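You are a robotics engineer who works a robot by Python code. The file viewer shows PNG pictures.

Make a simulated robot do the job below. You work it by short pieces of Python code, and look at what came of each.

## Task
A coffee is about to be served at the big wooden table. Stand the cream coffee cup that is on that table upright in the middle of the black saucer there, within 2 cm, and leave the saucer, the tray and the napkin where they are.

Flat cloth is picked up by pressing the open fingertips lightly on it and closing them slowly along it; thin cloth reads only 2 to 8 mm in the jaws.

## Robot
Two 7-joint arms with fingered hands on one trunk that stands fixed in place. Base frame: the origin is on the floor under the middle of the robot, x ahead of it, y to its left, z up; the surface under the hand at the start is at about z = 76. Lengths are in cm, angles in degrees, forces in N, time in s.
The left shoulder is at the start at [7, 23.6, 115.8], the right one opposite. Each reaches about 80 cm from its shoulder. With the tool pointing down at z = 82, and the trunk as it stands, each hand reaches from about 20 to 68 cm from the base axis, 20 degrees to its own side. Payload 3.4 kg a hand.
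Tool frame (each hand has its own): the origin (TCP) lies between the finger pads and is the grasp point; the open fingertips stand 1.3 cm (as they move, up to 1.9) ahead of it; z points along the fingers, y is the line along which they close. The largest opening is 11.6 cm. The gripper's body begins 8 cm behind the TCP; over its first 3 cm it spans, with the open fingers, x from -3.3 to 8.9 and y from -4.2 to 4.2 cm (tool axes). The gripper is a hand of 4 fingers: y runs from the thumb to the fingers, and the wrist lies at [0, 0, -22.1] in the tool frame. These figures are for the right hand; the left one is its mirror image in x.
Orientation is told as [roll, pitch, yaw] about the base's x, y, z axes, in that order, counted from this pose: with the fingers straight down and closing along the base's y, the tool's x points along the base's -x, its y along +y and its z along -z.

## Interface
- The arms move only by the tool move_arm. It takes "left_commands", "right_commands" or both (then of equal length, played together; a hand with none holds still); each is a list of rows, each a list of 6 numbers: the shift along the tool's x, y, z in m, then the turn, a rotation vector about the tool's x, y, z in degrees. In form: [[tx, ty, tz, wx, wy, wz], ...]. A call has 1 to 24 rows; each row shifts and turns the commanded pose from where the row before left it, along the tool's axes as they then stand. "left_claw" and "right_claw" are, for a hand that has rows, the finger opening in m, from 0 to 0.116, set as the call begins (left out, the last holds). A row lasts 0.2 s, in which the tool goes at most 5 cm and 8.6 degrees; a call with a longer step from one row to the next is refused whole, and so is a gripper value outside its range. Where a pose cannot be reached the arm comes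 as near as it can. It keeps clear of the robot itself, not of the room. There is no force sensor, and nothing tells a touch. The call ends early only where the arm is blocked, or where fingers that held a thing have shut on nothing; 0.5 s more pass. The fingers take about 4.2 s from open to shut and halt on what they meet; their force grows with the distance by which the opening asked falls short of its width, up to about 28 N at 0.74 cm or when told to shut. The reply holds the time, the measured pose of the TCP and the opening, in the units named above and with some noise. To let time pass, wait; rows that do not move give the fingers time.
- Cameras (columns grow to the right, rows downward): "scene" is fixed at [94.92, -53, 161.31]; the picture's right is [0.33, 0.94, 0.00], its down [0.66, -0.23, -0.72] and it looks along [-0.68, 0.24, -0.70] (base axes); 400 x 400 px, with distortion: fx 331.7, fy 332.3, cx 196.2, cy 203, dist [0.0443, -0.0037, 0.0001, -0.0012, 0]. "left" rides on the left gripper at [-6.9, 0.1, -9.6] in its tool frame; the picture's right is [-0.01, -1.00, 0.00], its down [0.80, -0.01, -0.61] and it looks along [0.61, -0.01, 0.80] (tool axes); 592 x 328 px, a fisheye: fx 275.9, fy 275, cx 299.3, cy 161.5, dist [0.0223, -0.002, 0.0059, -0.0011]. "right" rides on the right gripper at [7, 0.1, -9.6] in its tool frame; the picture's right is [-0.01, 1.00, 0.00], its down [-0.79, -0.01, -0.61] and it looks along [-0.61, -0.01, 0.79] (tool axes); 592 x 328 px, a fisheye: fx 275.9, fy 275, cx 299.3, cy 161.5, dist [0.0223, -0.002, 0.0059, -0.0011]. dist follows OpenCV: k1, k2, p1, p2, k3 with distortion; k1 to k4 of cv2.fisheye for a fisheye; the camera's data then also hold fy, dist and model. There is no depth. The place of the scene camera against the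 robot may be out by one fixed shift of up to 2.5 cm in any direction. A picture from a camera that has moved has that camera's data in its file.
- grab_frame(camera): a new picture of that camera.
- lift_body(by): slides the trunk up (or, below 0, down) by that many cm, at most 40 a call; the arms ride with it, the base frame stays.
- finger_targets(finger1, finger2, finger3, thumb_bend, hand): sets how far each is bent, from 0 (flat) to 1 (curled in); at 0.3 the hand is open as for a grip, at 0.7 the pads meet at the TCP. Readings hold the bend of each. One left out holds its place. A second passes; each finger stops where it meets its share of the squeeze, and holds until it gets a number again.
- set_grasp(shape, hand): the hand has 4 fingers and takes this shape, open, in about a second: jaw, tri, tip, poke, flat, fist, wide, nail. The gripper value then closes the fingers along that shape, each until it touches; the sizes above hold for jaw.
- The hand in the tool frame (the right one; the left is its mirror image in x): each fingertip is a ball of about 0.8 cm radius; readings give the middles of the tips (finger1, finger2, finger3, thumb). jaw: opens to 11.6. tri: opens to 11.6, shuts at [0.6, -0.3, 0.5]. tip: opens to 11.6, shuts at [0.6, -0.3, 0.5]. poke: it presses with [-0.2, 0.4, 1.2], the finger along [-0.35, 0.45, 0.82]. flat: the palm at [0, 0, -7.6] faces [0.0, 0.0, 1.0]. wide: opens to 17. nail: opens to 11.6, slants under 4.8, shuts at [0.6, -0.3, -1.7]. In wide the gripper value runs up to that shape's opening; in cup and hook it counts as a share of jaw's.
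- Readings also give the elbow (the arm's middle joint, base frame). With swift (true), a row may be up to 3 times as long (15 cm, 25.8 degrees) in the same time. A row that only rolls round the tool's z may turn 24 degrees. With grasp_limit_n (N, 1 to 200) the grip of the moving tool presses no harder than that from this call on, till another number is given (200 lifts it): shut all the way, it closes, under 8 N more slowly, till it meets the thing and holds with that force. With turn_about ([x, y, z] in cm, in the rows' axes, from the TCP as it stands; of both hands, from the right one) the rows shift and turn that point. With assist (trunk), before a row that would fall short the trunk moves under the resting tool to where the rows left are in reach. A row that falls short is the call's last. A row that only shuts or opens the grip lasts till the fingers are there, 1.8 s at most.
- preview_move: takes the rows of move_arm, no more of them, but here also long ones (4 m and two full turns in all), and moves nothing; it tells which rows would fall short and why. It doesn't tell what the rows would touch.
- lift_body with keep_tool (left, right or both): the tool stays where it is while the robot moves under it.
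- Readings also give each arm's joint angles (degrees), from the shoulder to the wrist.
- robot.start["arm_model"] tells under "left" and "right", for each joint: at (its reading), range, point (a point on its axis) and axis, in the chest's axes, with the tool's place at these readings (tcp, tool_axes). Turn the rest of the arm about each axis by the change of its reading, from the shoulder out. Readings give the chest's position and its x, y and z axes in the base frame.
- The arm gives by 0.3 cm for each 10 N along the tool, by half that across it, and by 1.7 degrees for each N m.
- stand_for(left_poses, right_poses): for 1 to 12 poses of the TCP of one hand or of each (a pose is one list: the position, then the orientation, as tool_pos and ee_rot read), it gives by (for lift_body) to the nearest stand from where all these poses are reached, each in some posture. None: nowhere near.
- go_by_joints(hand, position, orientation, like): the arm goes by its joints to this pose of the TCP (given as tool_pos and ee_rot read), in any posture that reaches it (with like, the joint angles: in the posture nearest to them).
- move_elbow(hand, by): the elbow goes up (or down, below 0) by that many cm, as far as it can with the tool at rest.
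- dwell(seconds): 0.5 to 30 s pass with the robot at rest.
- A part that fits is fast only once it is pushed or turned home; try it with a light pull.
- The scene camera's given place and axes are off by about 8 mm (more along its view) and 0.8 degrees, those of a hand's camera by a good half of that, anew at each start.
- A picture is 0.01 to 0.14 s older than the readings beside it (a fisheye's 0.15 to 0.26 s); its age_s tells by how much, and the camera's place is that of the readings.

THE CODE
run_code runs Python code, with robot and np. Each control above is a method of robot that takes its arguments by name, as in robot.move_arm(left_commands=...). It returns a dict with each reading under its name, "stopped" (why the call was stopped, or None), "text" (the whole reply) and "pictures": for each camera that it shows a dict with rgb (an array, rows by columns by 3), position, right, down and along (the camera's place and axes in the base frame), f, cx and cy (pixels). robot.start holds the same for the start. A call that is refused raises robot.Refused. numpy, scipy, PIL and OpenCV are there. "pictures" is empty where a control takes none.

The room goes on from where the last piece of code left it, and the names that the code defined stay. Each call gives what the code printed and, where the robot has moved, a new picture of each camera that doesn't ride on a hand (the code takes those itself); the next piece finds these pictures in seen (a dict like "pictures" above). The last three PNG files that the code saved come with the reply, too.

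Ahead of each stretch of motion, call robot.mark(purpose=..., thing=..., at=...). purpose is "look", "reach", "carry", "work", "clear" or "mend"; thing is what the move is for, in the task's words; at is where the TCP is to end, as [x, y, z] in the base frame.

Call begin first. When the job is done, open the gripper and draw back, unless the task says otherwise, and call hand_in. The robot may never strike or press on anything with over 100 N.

Request:
begin()

```text
The code runs in /workdir/runs/start0.
t: 0.0
left_tool_pos: [51.96, -1.08, 118.01]
left_ee_rot: [0.1, 0.2, -0.1]
left_width: 11.59
left_shape: jaw
left_bend: [0.3, 0.3, 0.3, 0.3]
left_fingertips: [[-1.94, 6.6, 0.46], [1.86, 6.64, 0.5], [1.89, -6.58, 0.5], [-1.9, -6.55, 0.48]]
left_joint angles: [115.0, -5.9, -80.3, 38.2, -79.1, 113.4, -41.4]
left_elbow: [31.11, 17.93, 127.88]
right_tool_pos: [40.76, -42.43, 109.5]
right_ee_rot: [-0.1, 0.0, 0.1]
right_width: 11.61
right_shape: jaw
right_bend: [0.3, 0.3, 0.3, 0.3]
right_fingertips: [[1.92, 6.66, 0.46], [-1.87, 6.57, 0.48], [-1.9, -6.56, 0.47], [1.88, -6.6, 0.48]]
right_joint angles: [-4.1, 115.3, 15.0, 100.5, -63.3, 94.8, 105.9]
right_elbow: [10.41, -47.8, 128.0]
trunk travel left (down, up): [-66.5, 27.5]
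chest position: [0.44, -0.18, 115.79]
chest axes: [[1.0, 0.0, -0.0026], [0.0, 1.0, 0.0017], [0.0026, -0.0017, 1.0]]
at 0 s; pictures: scene
```

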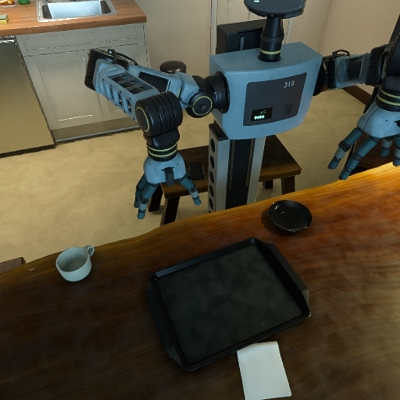

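```python
from PIL import Image
import cv2, json
print({k:(v if k not in('pictures',) else list(v)) for k,v in robot.start.items() if k!='text'})
P={}
for c in ['scene','left','right']:
    r=robot.grab_frame(camera=c)
    P[c]=r['pictures'][c]
    print({k:v for k,v in P[c].items() if k!='rgb'})
Image.fromarray(P['scene']['rgb']).resize((1200,1200),Image.LANCZOS).save('s.png')
Image.fromarray(P['left']['rgb']).resize((1184,656),Image.LANCZOS).save('l.png')
Image.fromarray(P['right']['rgb']).resize((1184,656),Image.LANCZOS).save('r.png')
```

```text
{'stopped': None, 't': 0.0, 'left_tool_pos': [51.96, -1.08, 118.01], 'left_ee_rot': [0.1, 0.2, -0.1], 'left_width': 11.59, 'left_shape': 'jaw', 'left_bend': [0.3, 0.3, 0.3, 0.3], 'left_fingertips': [[-1.94, 6.6, 0.46], [1.86, 6.64, 0.5], [1.89, -6.58, 0.5], [-1.9, -6.55, 0.48]], 'left_joint angles': [115.0, -5.9, -80.3, 38.2, -79.1, 113.4, -41.4], 'left_elbow': [31.11, 17.93, 127.88], 'right_tool_pos': [40.76, -42.43, 109.5], 'right_ee_rot': [-0.1, 0.0, 0.1], 'right_width': 11.61, 'right_shape': 'jaw', 'right_bend': [0.3, 0.3, 0.3, 0.3], 'right_fingertips': [[1.92, 6.66, 0.46], [-1.87, 6.57, 0.48], [-1.9, -6.56, 0.47], [1.88, -6.6, 0.48]], 'right_joint angles': [-4.1, 115.3, 15.0, 100.5, -63.3, 94.8, 105.9], 'right_elbow': [10.41, -47.8, 128.0], 'trunk travel left (down, up)': [-66.5, 27.5], 'chest position': [0.44, -0.18, 115.79], 'chest axes': [[1.0, 0.0, -0.0026], [0.0, 1.0, 0.0017], [0.0026, -0.0017, 1.0]], 'pictures': ['scene', 'right', 'left'], 'arm_model': {'left': {'at': [115.02, -5.94, -80.26, 38.18, -79.15, 113.41, -41.42], 'range': [[-66.0, 170.0], [-23.0, 147.0], [-147.0, 147.0], [2.0, 144.0], [-164.0, 164.0], [-115.0, 115.0], [-172.0, 172.0]], 'point': [[6.7, 17.12, 0.0], [6.7, 23.81, -0.01], [14.09, 22.97, 3.46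], [30.85, 18.19, 11.88], [38.7, 13.54, 16.28], [51.21, -0.63, 24.56], [51.23, -0.64, 19.06]], 'axis': [[0.0, -1.0, 0.0017], [-0.4252, 0.0016, 0.9051], [-0.9002, 0.1028, -0.4231], [0.4033, -0.1699, -0.8992], [-0.6061, 0.6866, -0.4015], [0.7493, 0.6622, 0.0015], [-0.0042, 0.0025, 1.0]], 'slides': [False, False, False, False, False, False, False], 'tcp': [51.3, -0.68, 2.42], 'tool_axes': [[-1.0, -0.0008, -0.0042], [-0.0008, 1.0, -0.0025], [0.0042, -0.0025, -1.0]]}, 'right': {'at': [-4.07, 115.31, 14.99, 100.46, -63.29, 94.78, 105.94], 'range': [[-66.0, 170.0], [-23.0, 147.0], [-147.0, 147.0], [2.0, 144.0], [-164.0, 164.0], [-115.0, 115.0], [-172.0, 172.0]], 'point': [[6.7, -16.72, 0.06], [6.7, -23.41, 0.07], [6.94, -30.82, 3.58], [10.31, -47.8, 12.25], [20.21, -47.63, 14.39], [39.98, -42.0, 16.17], [40.0, -42.01, 10.67]], 'axis': [[0.0, -1.0, 0.0017], [-0.9977, 0.0001, 0.0684], [0.0292, -0.9033, 0.428], [-0.1983, 0.4144, 0.8882], [0.9581, 0.273, 0.0865], [-0.2737, 0.9618, -0.0039], [0.0042, -0.0028, -1.0]], 'slides': [False, False, False, False, False, False, False], 'tcp': [40.07, -42.06, -5.97], 'tool_axes': [[-1.0, 0.0009, -0.0042], [0.0009, 1.0, -0.0028], [0.0042, -0.0028, -1.0]]}}}
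{'position': array([ 94.92, -53.  , 161.31]), 'right': array([0.3284, 0.9445, 0.    ]), 'down': array([ 0.6572, -0.2285, -0.7183]), 'along': array([-0.6784,  0.2359, -0.6958]), 'f': 331.7, 'cx': 196.2, 'cy': 203.0, 'fy': 332.3, 'dist': array([ 0.0443, -0.0037,  0.0001, -0.0012,  0.    ]), 'model': 'radial', 'age_s': 0.074}
{'position': array([ 58.92,  -1.13, 127.67]), 'right': array([ 1.03e-02, -1.00e+00, -5.00e-04]), 'down': array([-0.7934, -0.0084,  0.6085]), 'along': array([-0.6085, -0.0059, -0.7935]), 'f': 275.9, 'cx': 299.3, 'cy': 161.5, 'fy': 275.0, 'dist': array([ 0.0223, -0.002 ,  0.0059, -0.0011]), 'model': 'fisheye', 'age_s': 0.188}
{'position': array([ 33.64, -42.5 , 119.14]), 'right': array([1.11e-02, 1.00e+00, 8.00e-04]), 'down': array([ 0.7944, -0.0092,  0.6073]), 'along': array([ 0.6072, -0.0061, -0.7945]), 'f': 275.9, 'cx': 299.3, 'cy': 161.5, 'fy': 275.0, 'dist': array([ 0.0223, -0.002 ,  0.0059, -0.0011]), 'model': 'fisheye', 'age_s': 0.234}
at 0 s; pictures: s.png, l.png, r.png
```

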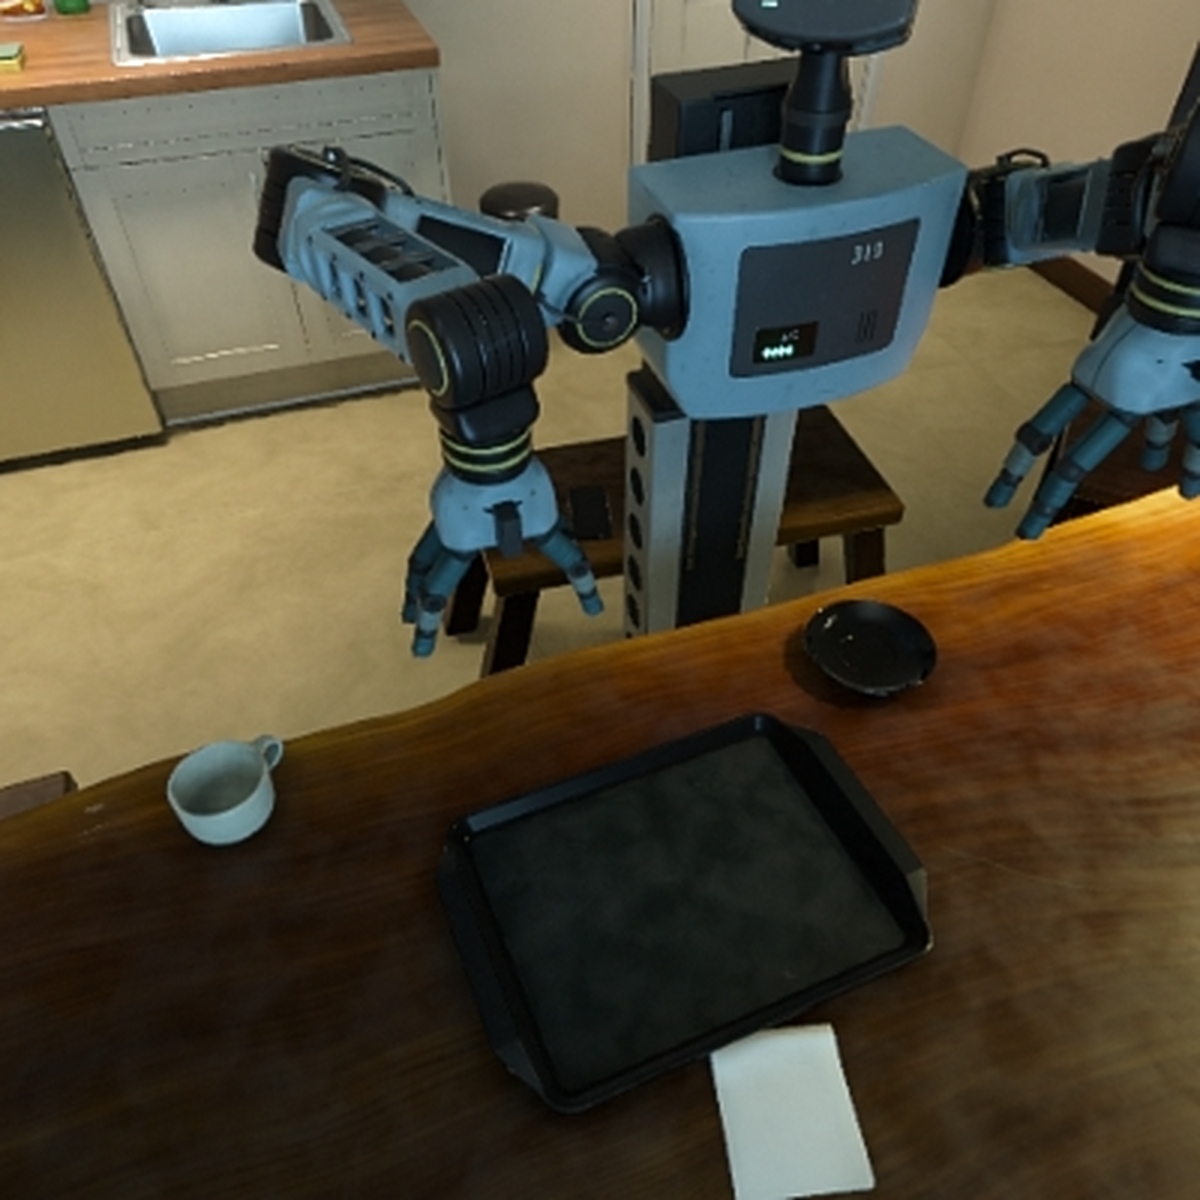

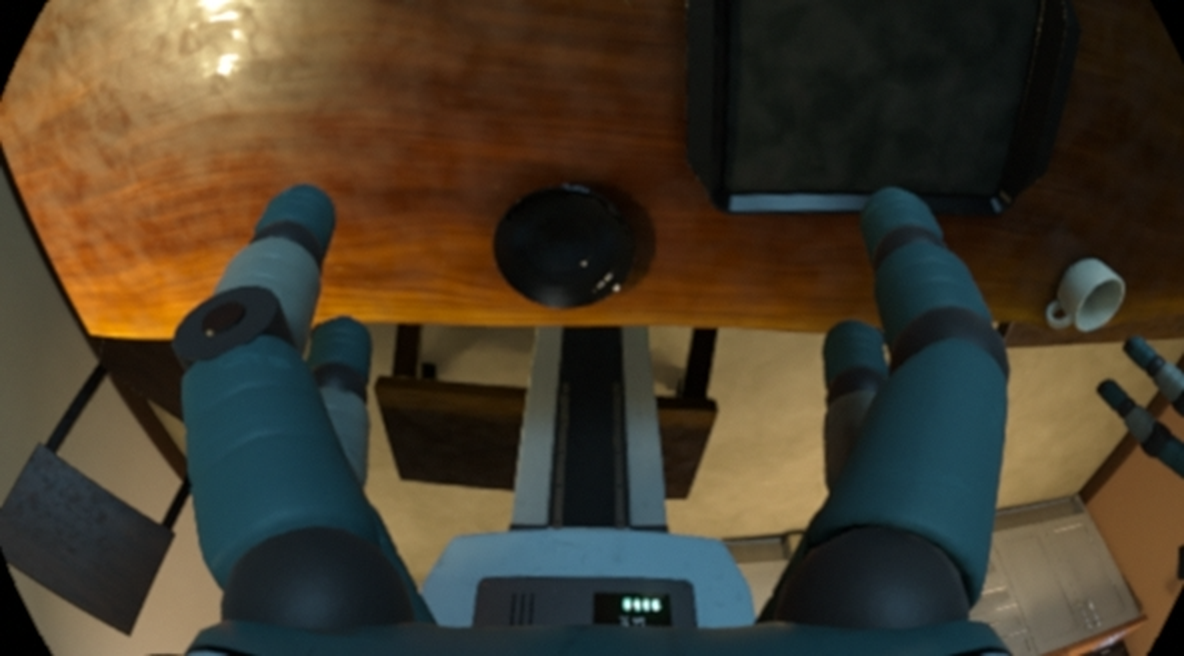

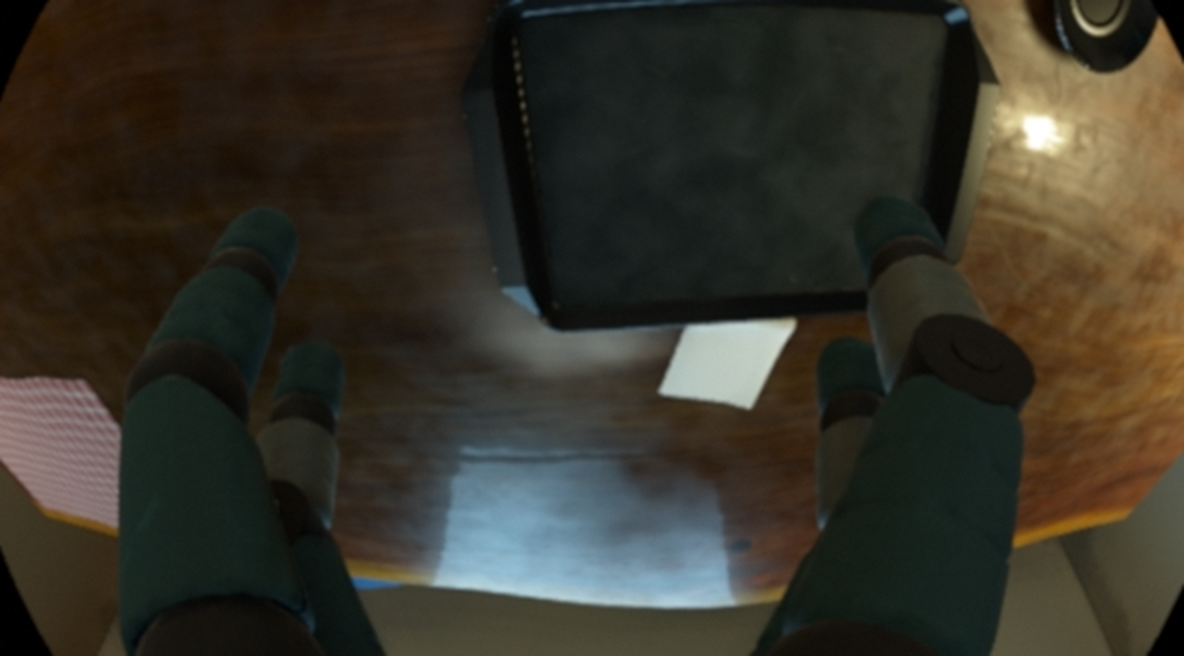

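```python
def K(p): return np.array([[p['f'],0,p['cx']],[0,p['fy'],p['cy']],[0,0,1.]])
def Rm(p): 
    R=np.array([p['right'],p['down'],p['along']]); U,_,V=np.linalg.svd(R); return U@V
def ray(p,u,v):
    pt=np.array([[[u,v]]],float)
    if p['model']=='fisheye':
        xd=(u-p['cx'])/p['f']; yd=(v-p['cy'])/p['fy']; td=np.hypot(xd,yd); t=td; k=p['dist']
        for i in range(30): t=td/(1+k[0]*t**2+k[1]*t**4+k[2]*t**6+k[3]*t**8)
        d=np.array([xd/td*np.sin(t),yd/td*np.sin(t),np.cos(t)])
    else:
        n=cv2.undistortPoints(pt,K(p),np.array(p['dist']))[0,0]; d=np.array([n[0],n[1],1]); d/=np.linalg.norm(d)
    return Rm(p).T@d
def onz(p,u,v,z):
    d=ray(p,u,v); o=np.array(p['position']); return o+d*(z-o[2])/d[2]
def proj(p,X):
    X=np.atleast_2d(np.array(X,float)); c=(X-np.array(p['position']))@Rm(p).T
    if p['model']=='fisheye':
        r=np.hypot(c[:,0],c[:,1]); t=np.arctan2(r,c[:,2]); k=p['dist']
        td=t*(1+k[0]*t**2+k[1]*t**4+k[2]*t**6+k[3]*t**8)
        return np.c_[p['cx']+p['f']*td*c[:,0]/r,p['cy']+p['fy']*td*c[:,1]/r]
    return cv2.projectPoints(c,np.zeros(3),np.zeros(3),K(p),np.array(p['dist']))[0][:,0]
def tri(obs):
    A=np.zeros((3,3));b=np.zeros(3)
    for p,u,v in obs:
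        d=ray(p,u,v);M=np.eye(3)-np.outer(d,d);A+=M;b+=M@np.array(p['position'])
    X=np.linalg.solve(A,b)
    return X,[np.linalg.norm(np.cross(ray(p,u,v),X-np.array(p['position']))) for p,u,v in obs]
def avg(c,n=8):
    ps=[robot.grab_frame(camera=c)['pictures'][c] for i in range(n)]
    p=dict(ps[0]); p['rgb']=np.mean([q['rgb'].astype(float) for q in ps],0)
    for k in ['position','right','down','along']: p[k]=np.mean([q[k] for q in ps],0)
    return p
def crop(p,u0,v0,u1,v1,s,name=None,gam=1.0,curves=[]):
    im=(255*(np.clip(p['rgb'][v0:v1,u0:u1],0,255)/255.)**gam).astype(np.uint8)
    im=cv2.resize(im,None,fx=s,fy=s,interpolation=cv2.INTER_CUBIC)
    im=np.ascontiguousarray(im)
    st=10 if s>5 else 20 if s>2 else 50
    for u in range((u0+st-1)//st*st,u1,st):
        x=int((u-u0+.5)*s); cv2.line(im,(x,0),(x,8),(255,255,0),1); cv2.putText(im,str(u),(x-10,20),0,.4,(255,255,0),1)
    for v in range((v0+st-1)//st*st,v1,st):
        y=int((v-v0+.5)*s); cv2.line(im,(0,y),(8,y),(255,255,0),1); cv2.putText(im,str(v),(10,y+4),0,.4,(255,255,0),1)
    for X,col in curves:
        for u,v in proj(p,X):
            cv2.circle(im,(int((u-u0+.5)*s),int((v-v0+.5)*s)),1,col,-1)
    if name: Image.fromarray(im).save(name)
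    return im
A0={c:avg(c) for c in ['scene','left','right']}
a=crop(A0['scene'],45,232,105,292,12,gam=.8); b=crop(A0['left'],513,117,573,177,12,gam=.8)
Image.fromarray(np.hstack([a,b])).save('cup.png')
a=crop(A0['scene'],250,176,330,256,9,gam=.6); b=crop(A0['left'],242,83,322,163,9,gam=.6)
Image.fromarray(np.hstack([a,b])).save('sau.png')
crop(A0['right'],512,0,592,60,9,'r.png',gam=.6)
```

```text
at 0 s; pictures: cup.png, sau.png, r.png
```

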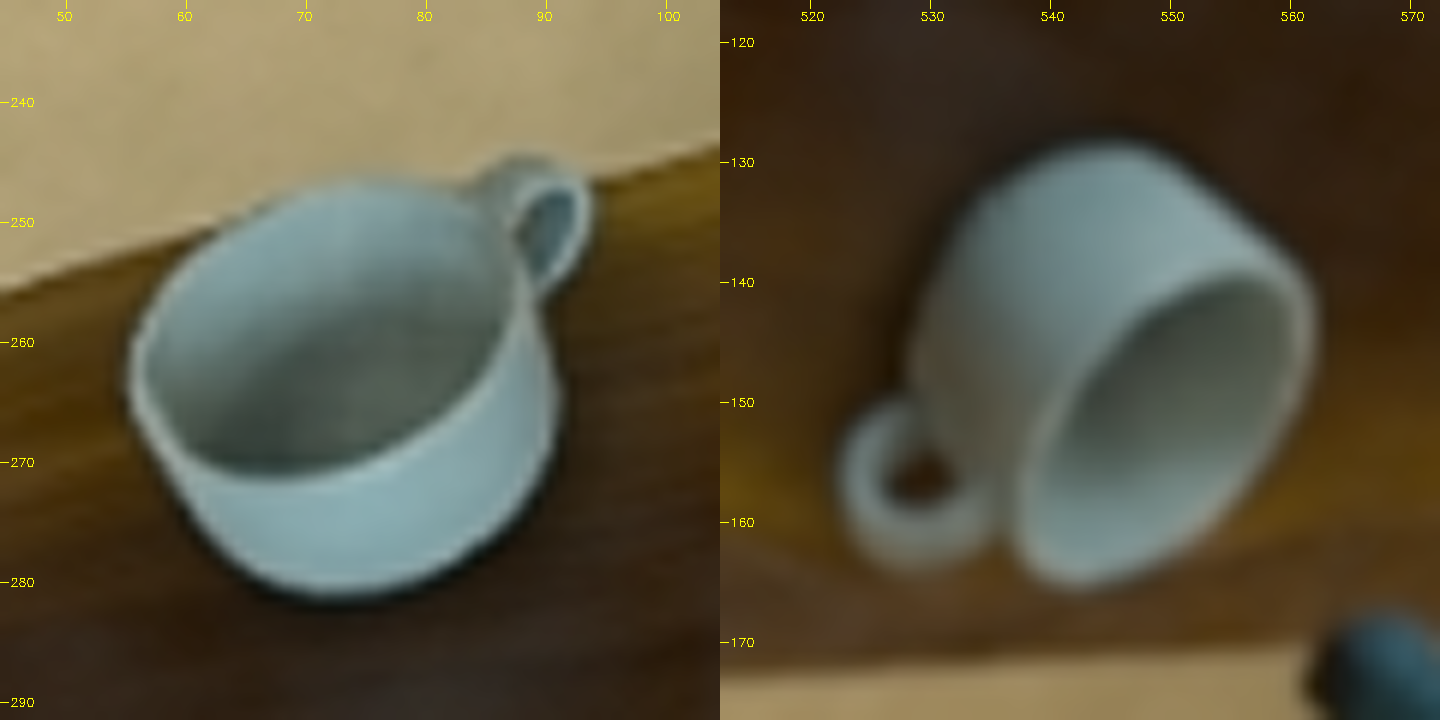

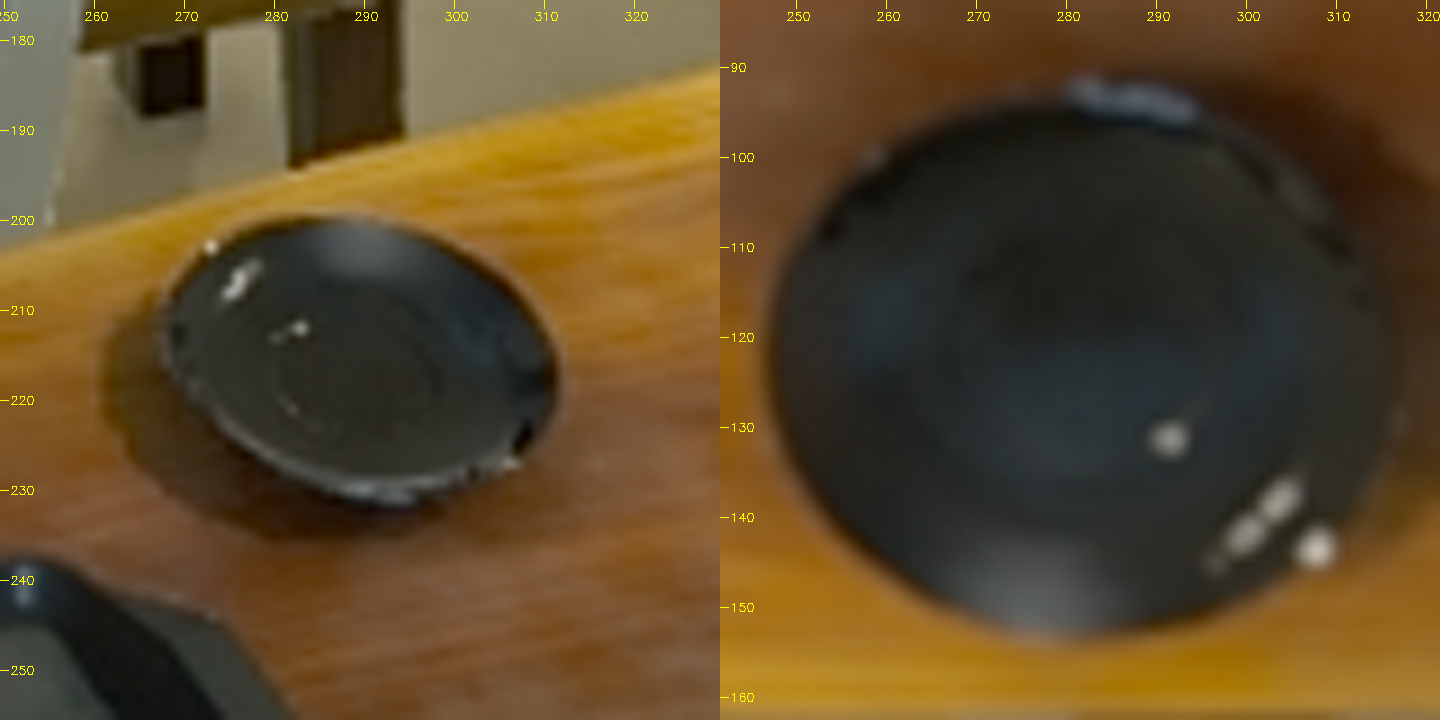

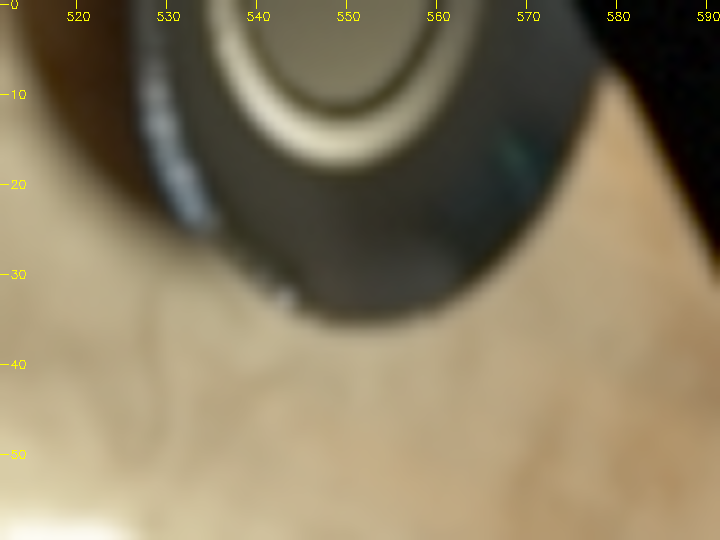

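```python
from scipy.optimize import least_squares
def cp(pts,u0,v0,s,dx=0): return [(u0+(x-dx)/s-.5,v0+y/s-.5) for x,y in pts]
cupS=cp([(130,375),(150,305),(200,248),(270,203),(350,180),(430,185),(500,220),(532,280),(520,350),(470,415),(400,458),(300,485),(220,482),(160,445)],45,232,12)
cupL=cp([(1312,320),(1290,272),(1240,262),(1170,285),(1100,345),(1050,415),(1015,500),(1025,560),(1075,586),(1150,565),(1230,495),(1290,400)],513,117,12,720)
sauS=cp([(162,325),(185,265),(250,225),(330,215),(420,230),(500,275),(550,335),(558,390),(530,450),(470,487),(390,502),(300,480),(220,425),(175,370)],250,176,9)
sauL=cp([(768,350),(790,240),(870,152),(960,108),(1080,88),(1200,105),(1300,170),(1370,260),(1398,380),(1370,490),(1300,575),(1200,625),(1080,645),(950,618),(850,550),(790,460)],242,83,9,720)
sauR=cp([(135,50),(145,150),(190,235),(280,305),(360,327),(450,305),(530,230),(580,140)],512,0,9)
def circ(p,pts,z):
    X=np.array([onz(p,u,v,z) for u,v in pts])[:,:2]
    r=least_squares(lambda q:np.linalg.norm(X-q[:2],axis=1)-q[2],[*X.mean(0),4]); return np.round(r.x,2),round(float(np.std(r.fun)),2)
for z in [79,80,81,82,83,84]:
    print('cup',z,circ(A0['scene'],cupS,z),circ(A0['left'],cupL,z))
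for z in [75,76,77,78,79,80]:
    print('sau',z,circ(A0['scene'],sauS,z),circ(A0['left'],sauL,z),circ(A0['right'],sauR,z))
# napkin corners
for s,r in [((833/3,1025/3),(797/2,319/2)),((875/3,1187/3),(752/2,408/2))]:
    print(tri([(A0['scene'],s[0]-.5,s[1]-.5),(A0['right'],r[0]-.5,r[1]-.5)]))
# handle
print('handle',tri([(A0['scene'],*cp([(553,225)],45,232,12)[0]),(A0['left'],*cp([(915,480)],513,117,12,720)[0])]))
# fingertips in the scene
from scipy.spatial.transform import Rotation as Rot
R0=np.diag([-1.,1,-1])
def Rt(e): return Rot.from_euler('xyz',e,degrees=True).as_matrix()@R0
st=robot.start
tips=np.vstack([np.array(st[h+'_tool_pos'])+np.array(st[h+'_fingertips'])@Rt(st[h+'_ee_rot']).T for h in ['left','right']])
print(proj(A0['scene'],tips))
a=crop(A0['scene'],125,150,215,240,8,gam=.7,curves=[(tips,(255,0,0))]); b=crop(A0['scene'],310,110,400,200,8,gam=.7,curves=[(tips,(255,0,0))])
Image.fromarray(np.hstack([a,b])).save('tips.png')
crop(A0['left'],0,0,592,328,2,'l.png',gam=.7,curves=[(tips,(255,0,0))])
crop(A0['right'],0,0,592,328,2,'r.png',gam=.7,curves=[(tips,(255,0,0))]);
```

```text
cup 79 (array([ 25.22, -68.34,   4.77]), 0.05) (array([ 25.85, -74.6 ,   4.95]), 0.1)
cup 80 (array([ 26.07, -68.15,   4.72]), 0.05) (array([ 26.53, -73.1 ,   4.85]), 0.1)
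cup 81 (array([ 26.91, -67.97,   4.66]), 0.05) (array([ 27.21, -71.59,   4.75]), 0.1)
cup 82 (array([ 27.76, -67.78,   4.6 ]), 0.05) (array([ 27.89, -70.08,   4.65]), 0.09)
cup 83 (array([ 28.61, -67.59,   4.54]), 0.05) (array([ 28.57, -68.57,   4.55]), 0.09)
cup 84 (array([ 29.45, -67.41,   4.48]), 0.05) (array([ 29.24, -67.06,   4.44]), 0.09)
sau 75 (array([27.31,  6.12,  7.79]), 0.13) (array([28.6 ,  2.49,  7.84]), 0.08) (array([28.21,  6.05,  8.37]), 0.13)
sau 76 (array([28.09,  5.44,  7.7 ]), 0.13) (array([29.17,  2.42,  7.69]), 0.08) (array([28.33,  4.95,  8.18]), 0.13)
sau 77 (array([28.87,  4.75,  7.61]), 0.13) (array([29.75,  2.35,  7.54]), 0.08) (array([28.45,  3.85,  7.99]), 0.13)
sau 78 (array([29.66,  4.07,  7.52]), 0.13) (array([30.33,  2.28,  7.39]), 0.07) (array([28.58,  2.75,  7.8 ]), 0.12)
sau 79 (array([30.44,  3.38,  7.42]), 0.13) (array([30.9 ,  2.21,  7.24]), 0.07) (array([28.7 ,  1.65,  7.61]), 0.12)
sau 80 (array([31.22,  2.7 ,  7.33]), 0.13) (array([31.48,  2.14,  7.09]), 0.07) (array([28.82,  0.55,  7.42]), 0.12)
(array([ 66.68014052, -21.73762795,  75.5672503 ]), [np.float64(0.7221335121933496), np.float64(0.7221335121933363)])
(array([ 78.69929891, -24.97925056,  76.5072414 ]), [np.float64(0.5450508197972044), np.float64(0.5450508197972123)])
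handle (array([ 25.86559096, -62.53536345,  81.48758035]), [np.float64(0.02293474745615823), np.float64(0.02293474745613757)])
[[391.09366435 161.43612446]
 [378.6427235  151.72550862]
 [327.09514424 163.86460135]
 [338.20213508 174.4001749 ]
 [187.10523883 189.2505053 ]
 [191.89321003 199.83464994]
 [135.11452316 213.47217458]
 [131.50710317 202.21360146]]
at 0 s; pictures: tips.png, l.png, r.png
```

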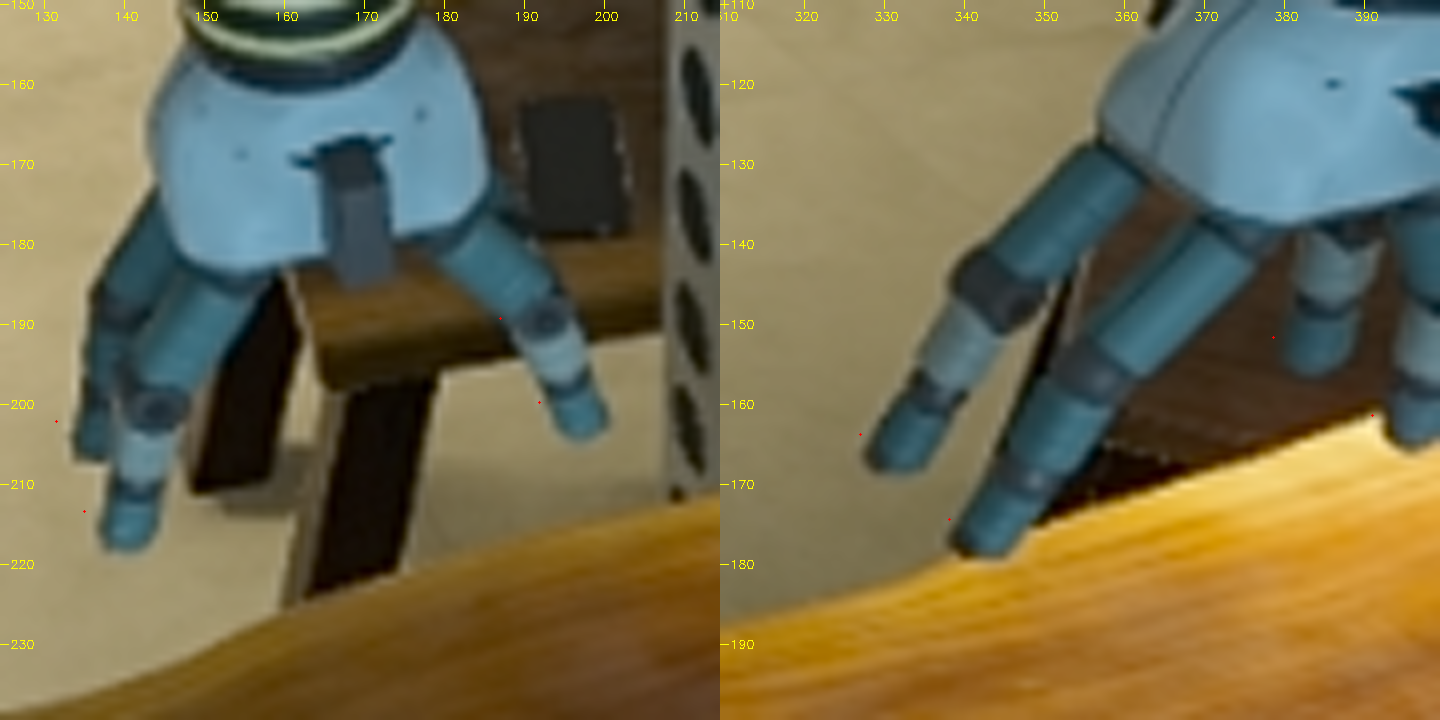

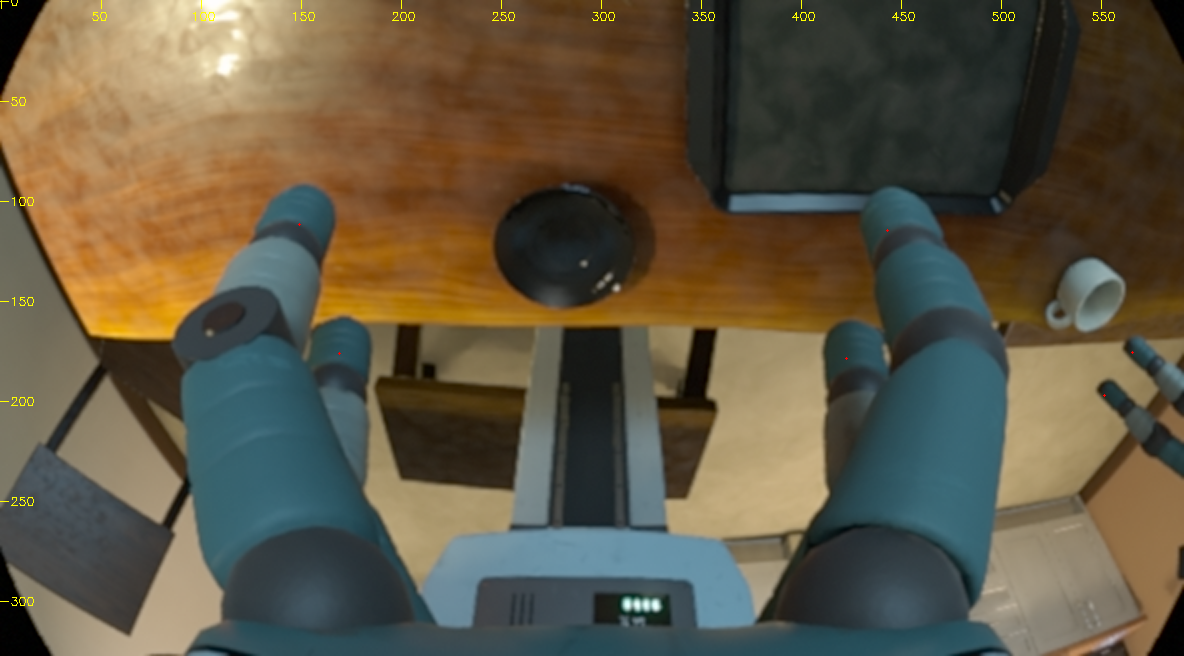

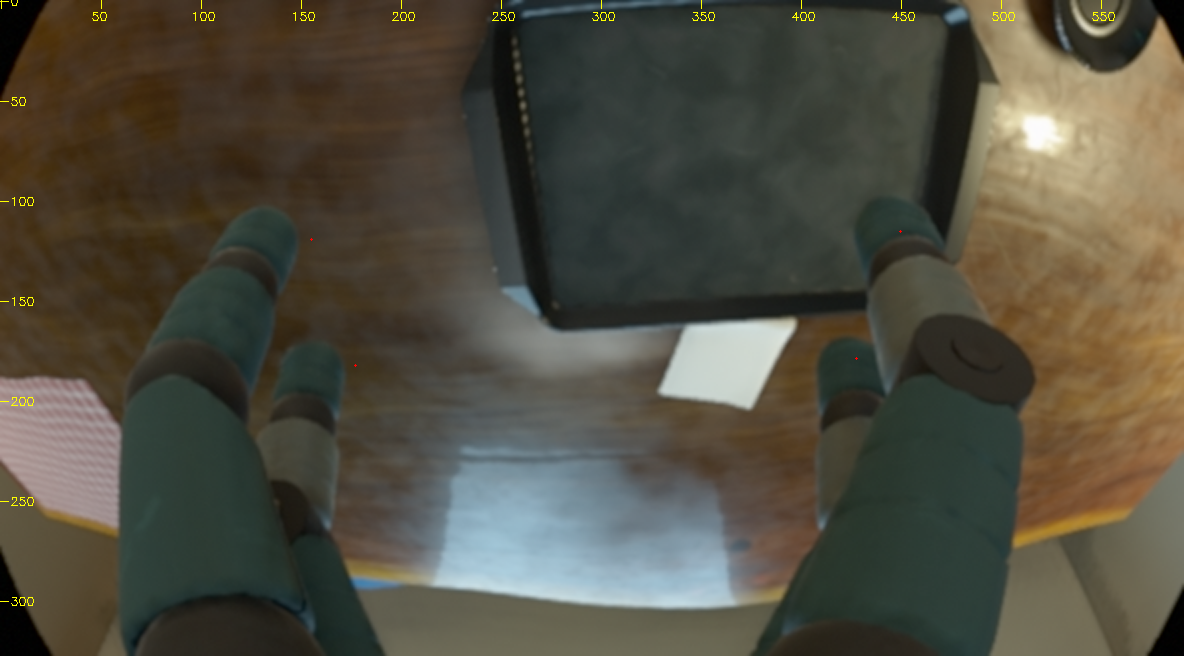

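```python
def adj(p,q,Rtool=None):
    p=dict(p); t=np.array(q[:3]); w=np.radians(q[3:6])
    if Rtool is not None: t=Rtool@t; w=Rtool@w
    D=Rot.from_rotvec(w).as_matrix(); p['position']=np.array(p['position'])+t
    for k in ['right','down','along']: p[k]=D@p[k]
    return p
RL0=Rt(st['left_ee_rot']); RR0=Rt(st['right_ee_rot'])
tipS={5:cp([(581,415)],125,150,8)[0],6:cp([(129,527)],125,150,8)[0],7:cp([(99,438)],125,150,8)[0],
      2:cp([(896,445)],310,110,8,720)[0],3:cp([(982,530)],310,110,8,720)[0],1:cp([(1316,348)],310,110,8,720)[0],0:cp([(1416,420)],310,110,8,720)[0]}
h2=lambda x,y:(x/2-.5,y/2-.5)
tipL={6:h2(1136,349),5:h2(1109,391)}
print(proj(A0['left'],tips)*2); print(proj(A0['right'],tips)*2)
th=np.linspace(0,2*np.pi,361)
def ring(c,r,n=None):
    t=th if n is None else np.linspace(0,2*np.pi,n)
    return np.c_[c[0]+r*np.cos(t),c[1]+r*np.sin(t),np.full(len(t),c[2])]
def ringres(p,pts,c,r):
    out=[]
    for u,v in pts:
        X=onz(p,u,v,c[2]); d=X[:2]-c[:2]; a=np.arctan2(d[1],d[0])
        Q=proj(p,[[c[0]+r*np.cos(a+e),c[1]+r*np.sin(a+e),c[2]] for e in (-.01,.01)])
        t=Q[1]-Q[0]; t/=np.linalg.norm(t); m=Q.mean(0); out.append(t[0]*(v-m[1])-t[1]*(u-m[0]))
    return np.array(out)
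ownL={0:h2(299,221),1:h2(340,346),2:h2(855,351),3:h2(897,223)}
ownR={4:h2(892,233),5:h2(848,367),6:h2(312,372),7:h2(261,244)}
def res(x):
    S=adj(A0['scene'],x[:6]);L=adj(A0['left'],x[6:12],RL0);Rr=adj(A0['right'],x[12:18],RR0)
    r=[x[:3]/1.3,x[3:6]/.5,x[6:9]/.3,x[9:12]/.3,x[12:15]/.3,x[15:18]/.3]
    for i,uv in tipS.items(): r.append((proj(S,tips[i])[0]-uv)/.7)
    for i,uv in ownL.items(): r.append((proj(L,tips[i])[0]-uv)/2.5)
    for i,uv in ownR.items(): r.append((proj(Rr,tips[i])[0]-uv)/2.5)
    c=x[18:22];s=x[22:26]
    r+=[ringres(S,cupS,c[:3],c[3])/.8,ringres(L,cupL,c[:3],c[3])/.8,ringres(S,sauS,s[:3],s[3])/.8,ringres(L,sauL,s[:3],s[3])/.8,ringres(Rr,sauR,s[:3],s[3])/.8]
    for j,(a,b) in enumerate([((833/3-.5,1025/3-.5),h2(797,319)),((875/3-.5,1187/3-.5),h2(752,408))]):
        X=[*x[27+2*j:29+2*j],x[26]+.2]; r+=[(proj(S,X)[0]-a)/.8,(proj(Rr,X)[0]-b)/.8]
    r.append([(x[26]-76)/.7])
    return np.concatenate(r)
x0=np.r_[np.zeros(18),28.5,-68,83,4.5,29.5,2.3,78,7.5,76,66.7,-21.7,78.7,-25]
sol=least_squares(res,x0); sd=np.sqrt(np.diag(np.linalg.inv(sol.jac.T@sol.jac)))
np.set_printoptions(precision=2,suppress=True,linewidth=150)
print(sol.x,sd,sol.cost,sep='\n')
X0=sol.x.copy()
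S=adj(A0['scene'],X0[:6]);L=adj(A0['left'],X0[6:12],RL0)
H=tri([(S,*cp([(553,225)],45,232,12)[0]),(L,*cp([(915,480)],513,117,12,720)[0])]);print(H,np.degrees(np.arctan2(*(H[0][:2]-X0[18:20])[::-1])))
def rows_to(p0,Ra,poses):
    out=[];p=np.array(p0,float);R=Ra
    for q,Rq in poses:
        out.append([*(R.T@(np.array(q)-p)/100),*Rot.from_matrix(R.T@Rq).as_rotvec(degrees=True)]);p=np.array(q,float);R=Rq
    return [[float(a) for a in r] for r in out]
c=X0[18:21];s=X0[22:25]
for y1,y2 in [(-60,0),(-60,-30),(-45,-45),(-45,20),(-60,-60)]:
    poses=[([c[0],c[1],92],Rt([0,0,y1])),([c[0],c[1],80],Rt([0,0,y1])),([c[0],c[1],90],Rt([0,0,y1])),([s[0],s[1],90],Rt([0,0,y2])),([s[0],s[1],81],Rt([0,0,y2])),([s[0],s[1],96],Rt([0,0,y2]))]
    r=robot.preview_move(right_commands=rows_to(st['right_tool_pos'],RR0,poses)); print(y1,y2,r['text'])
print(proj(S,[[44,-42.4,119.5],[47.8,-42.4,119.1],[33.7,-42.4,119.1]]))
```

```text
[[ 298.68890673  223.12823848]
 [ 338.59156411  352.13749888]
 [ 845.00319105  357.40368297]
 [ 886.67742325  229.51960014]
 [1103.81127301  394.49203146]
 [1131.61400844  351.76270014]
 [1217.89713893  348.36918591]
 [1193.67422802  384.59408337]]
[[1328.64442368  544.693583  ]
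 [1366.28717199  507.95468469]
 [1301.27275945  557.51524964]
 [1253.78071034  597.37130394]
 [ 899.5436448   230.86699449]
 [ 855.44821952  357.93433077]
 [ 354.60855183  364.92069952]
 [ 310.58537382  238.59765359]]
[ -0.64  -0.28   1.16  -0.69  -0.44   0.17   0.15   0.08   0.12  -0.11   0.57   0.09  -0.41   0.76   0.79   0.07  -0.1    0.19  27.43 -69.3   82.43
   4.63  29.55   2.53  77.99   7.44  75.89  66.3  -22.42  78.44 -25.3 ]
[0.3  0.32 0.28 0.2  0.24 0.2  0.09 0.1  0.1  0.21 0.2  0.2  0.09 0.09 0.09 0.19 0.23 0.2  0.34 0.25 0.42 0.06 0.23 0.21 0.33 0.06 0.29 0.19 0.18
 0.2  0.18]
23.465433160808985
(array([ 24.07, -64.27,  80.11]), [np.float64(0.00882181913714045), np.float64(0.0088218191371325)]) 123.72859438289578
-60 0 right hand would fall short: row 4, 5, 6 (row 4: joint 4 at its end (1 is at the shoulder); short by 34.8 cm and 29.0 degrees; another posture of the arm reaches the last pose; with assist the robot looks for a place from which the rows are in reach)
right fingertips at the last pose, as now bent (base frame): [[27.5, 9.3, 95.6], [31.3, 9.3, 95.6], [31.3, -3.9, 95.6], [27.5, -3.9, 95.6]]
-60 -30 right hand would fall short: row 4, 5, 6 (row 4: joint 4, 7 at its end (1 is at the shoulder); short by 34.8 cm and 15.0 degrees; another posture of the arm reaches the last pose; with assist the robot looks for a place from which the rows are in reach)
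right fingertips at the last pose, as now bent (base frame): [[31.1, 9.3, 95.6], [34.4, 7.4, 95.6], [27.7, -4.0, 95.6], [24.4, -2.1, 95.6]]
-45 -45 right hand would fall short: row 4, 5, 6 (row 4: joint 4, 7 at its end (1 is at the shoulder); short by 34.8 cm and 0.0 degrees; another posture of the arm reaches the last pose; with assist the robot looks for a place from which the rows are in reach)
right fingertips at the last pose, as now bent (base frame): [[32.7, 8.7, 95.6], [35.4, 6.0, 95.6], [26.1, -3.3, 95.6], [23.4, -0.6, 95.6]]
-45 20 right hand would fall short: row 4 (row 4: joint 4 at its end (1 is at the shoulder); short by 34.8 cm and 31.0 degrees; another posture of the arm reaches the last pose; with assist the robot looks for a place from which the rows are in reach)
right fingertips at the last pose, as now bent (base frame): [[25.4, 8.2, 95.6], [29.0, 9.5, 95.6], [33.4, -2.9, 95.6], [29.9, -4.2, 95.6]]
-60 -60 right hand would fall short: row 4, 5, 6 (row 4: joint 2, 4, 7 at its end (1 is at the shoulder); short by 37.8 cm and 0.0 degrees; another posture of the arm reaches the last pose; with assist the robot looks for a place from which the rows are in reach)
right fingertips at the last pose, as now bent (base frame): [[34.2, 7.6, 95.6], [36.1, 4.3, 95.6], [24.6, -2.3, 95.6], [22.7, 1.0, 95.6]]
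[[167.76 176.1 ]
 [173.17 189.66]
 [155.41 149.15]]
at 0 s; pictures: scene
```

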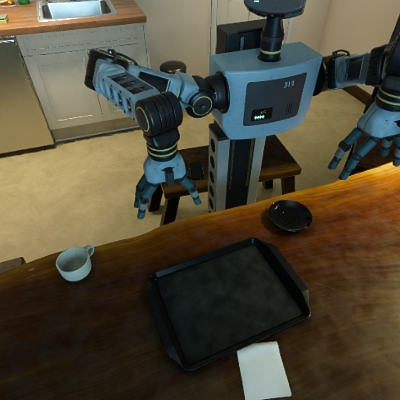

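```python
def bez(Pts,t):
    Q=[np.array(a,float) for a in Pts]
    while len(Q)>1: Q=[(1-t)*a+t*b for a,b in zip(Q[:-1],Q[1:])]
    return Q[0]
for y1,y2 in [(-55,40),(-55,20),(-55,0),(-55,60)]:
    poses=[([c[0],c[1],92],Rt([0,0,y1])),([c[0],c[1],80],Rt([0,0,y1])),([c[0],c[1],88],Rt([0,0,y1]))]
    for t in np.linspace(0,1,15)[1:]:
        poses.append((bez([[c[0],c[1],88],[41,-52,90],[42,-14,90],[s[0],s[1],88]],t),Rt([0,0,y1+(y2-y1)*t])))
    poses+=[([s[0],s[1],80.5],Rt([0,0,y2])),([s[0],s[1],96],Rt([0,0,y2])),([38,-20,100],Rt([0,0,y2]))]
    r=robot.preview_move(right_commands=rows_to(st['right_tool_pos'],RR0,poses)); print(y1,y2,r['text'])
print(r.keys())
```

```text
-55 40 every row is in reach
right fingertips at the last pose, as now bent (base frame): [[32.1, -16.0, 99.6], [35.0, -13.6, 99.6], [43.5, -23.7, 99.6], [40.6, -26.2, 99.6]]
-55 20 every row is in reach
right fingertips at the last pose, as now bent (base frame): [[33.8, -14.3, 99.6], [37.3, -13.0, 99.6], [41.8, -25.5, 99.6], [38.2, -26.7, 99.6]]
-55 0 right hand would fall short: row 14, 15, 16, 17, 18, 19, 20 (row 14: joint 6, 7 at its end (1 is at the shoulder); short by 1.9 cm and 1.0 degrees; another posture of the arm reaches the last pose; with assist the robot looks for a place from which the rows are in reach)
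right fingertips at the last pose, as now bent (base frame): [[35.9, -13.3, 99.6], [39.7, -13.3, 99.6], [39.7, -26.5, 99.6], [35.9, -26.5, 99.6]]
-55 60 every row is in reach
right fingertips at the last pose, as now bent (base frame): [[31.2, -18.2, 99.6], [33.1, -14.9, 99.6], [44.5, -21.6, 99.6], [42.6, -24.8, 99.6]]
dict_keys(['stopped', 'text', 'every row is in reach', 'right fingertips at the last pose, as now bent (base frame)', 'pictures'])
at 0 s; pictures: scene
```

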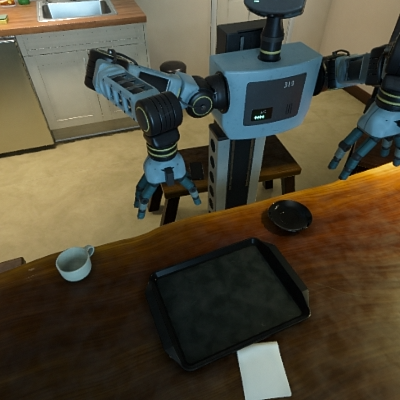

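```python
cmd={'p':np.array(st['right_tool_pos'],float),'R':RR0.copy()}
def path(Pts,Ra,Rb,n,turn=(0,1)):
    ts=np.linspace(0,1,400); B=np.array([bez(Pts,t) for t in ts]); L_=np.r_[0,np.cumsum(np.linalg.norm(np.diff(B,axis=0),axis=1))]
    w=np.minimum(1,np.minimum(np.arange(1,n+1),np.arange(n,0,-1))/3.); f=np.cumsum(w)/w.sum()
    rv=Rot.from_matrix(Ra.T@Rb).as_rotvec(); out=[]
    for a in f:
        t=np.interp(a*L_[-1],L_,ts); g=np.clip((a-turn[0])/(turn[1]-turn[0]),0,1)
        out.append((bez(Pts,t),Ra@Rot.from_rotvec(rv*g).as_matrix()))
    return out
def go(poses,**kw):
    rows=rows_to(cmd['p'],cmd['R'],poses); a=np.array(rows)
    print('max step',np.linalg.norm(a[:,:3],axis=1).max()*100,np.linalg.norm(a[:,3:],axis=1).max())
    pv=robot.preview_move(right_commands=rows)
    assert 'every row is in reach' in pv['text'],pv['text']
    r=robot.move_arm(right_commands=rows,**kw)
    cmd['p'],cmd['R']=np.array(poses[-1][0],float),poses[-1][1]
    print(r['stopped'],{k:v for k,v in r.items() if k.startswith('right') or k in('t','chest position','left_tool_pos')})
    return r
tgt=np.array([27.6,-69.1,88.5])
robot.mark(purpose='reach',thing='cream coffee cup',at=[27.6,-69.1,80.0])
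r1=go(path([cmd['p'],[33,-58,105],[tgt[0],tgt[1],98],tgt],cmd['R'],Rt([0,0,-56]),13,turn=(0,.92)))
A1={c:avg(c,6) for c in ['scene','left','right']}
crop(A1['right'],0,0,592,328,2,'r.png',gam=.8)
a=crop(A1['scene'],25,200,115,290,8,gam=.8); b=crop(A1['left'],502,110,592,200,8,gam=.8)
Image.fromarray(np.hstack([a,b])).save('cup.png')
```

```text
max step 3.521089100199056 5.5434863527307
None {'t': 3.9, 'left_tool_pos': [51.98, -1.07, 117.98], 'right_tool_pos': [27.48, -68.89, 88.42], 'right_ee_rot': [0.1, 0.0, -56.2], 'right_width': 11.61, 'right_shape': 'jaw', 'right_bend': [0.3, 0.3, 0.3, 0.3], 'right_fingertips': [[1.92, 6.66, 0.46], [-1.87, 6.57, 0.48], [-1.9, -6.56, 0.47], [1.88, -6.6, 0.48]], 'right_joint angles': [30.5, 107.7, -61.8, 73.8, -65.1, 66.7, 111.6], 'right_elbow': [5.09, -50.65, 121.75], "right joints allow a turn about the tool's z of": [60.0, -280.0], 'chest position': [0.17, -0.27, 115.79]}
at 4 s; pictures: scene, r.png, cup.png
```

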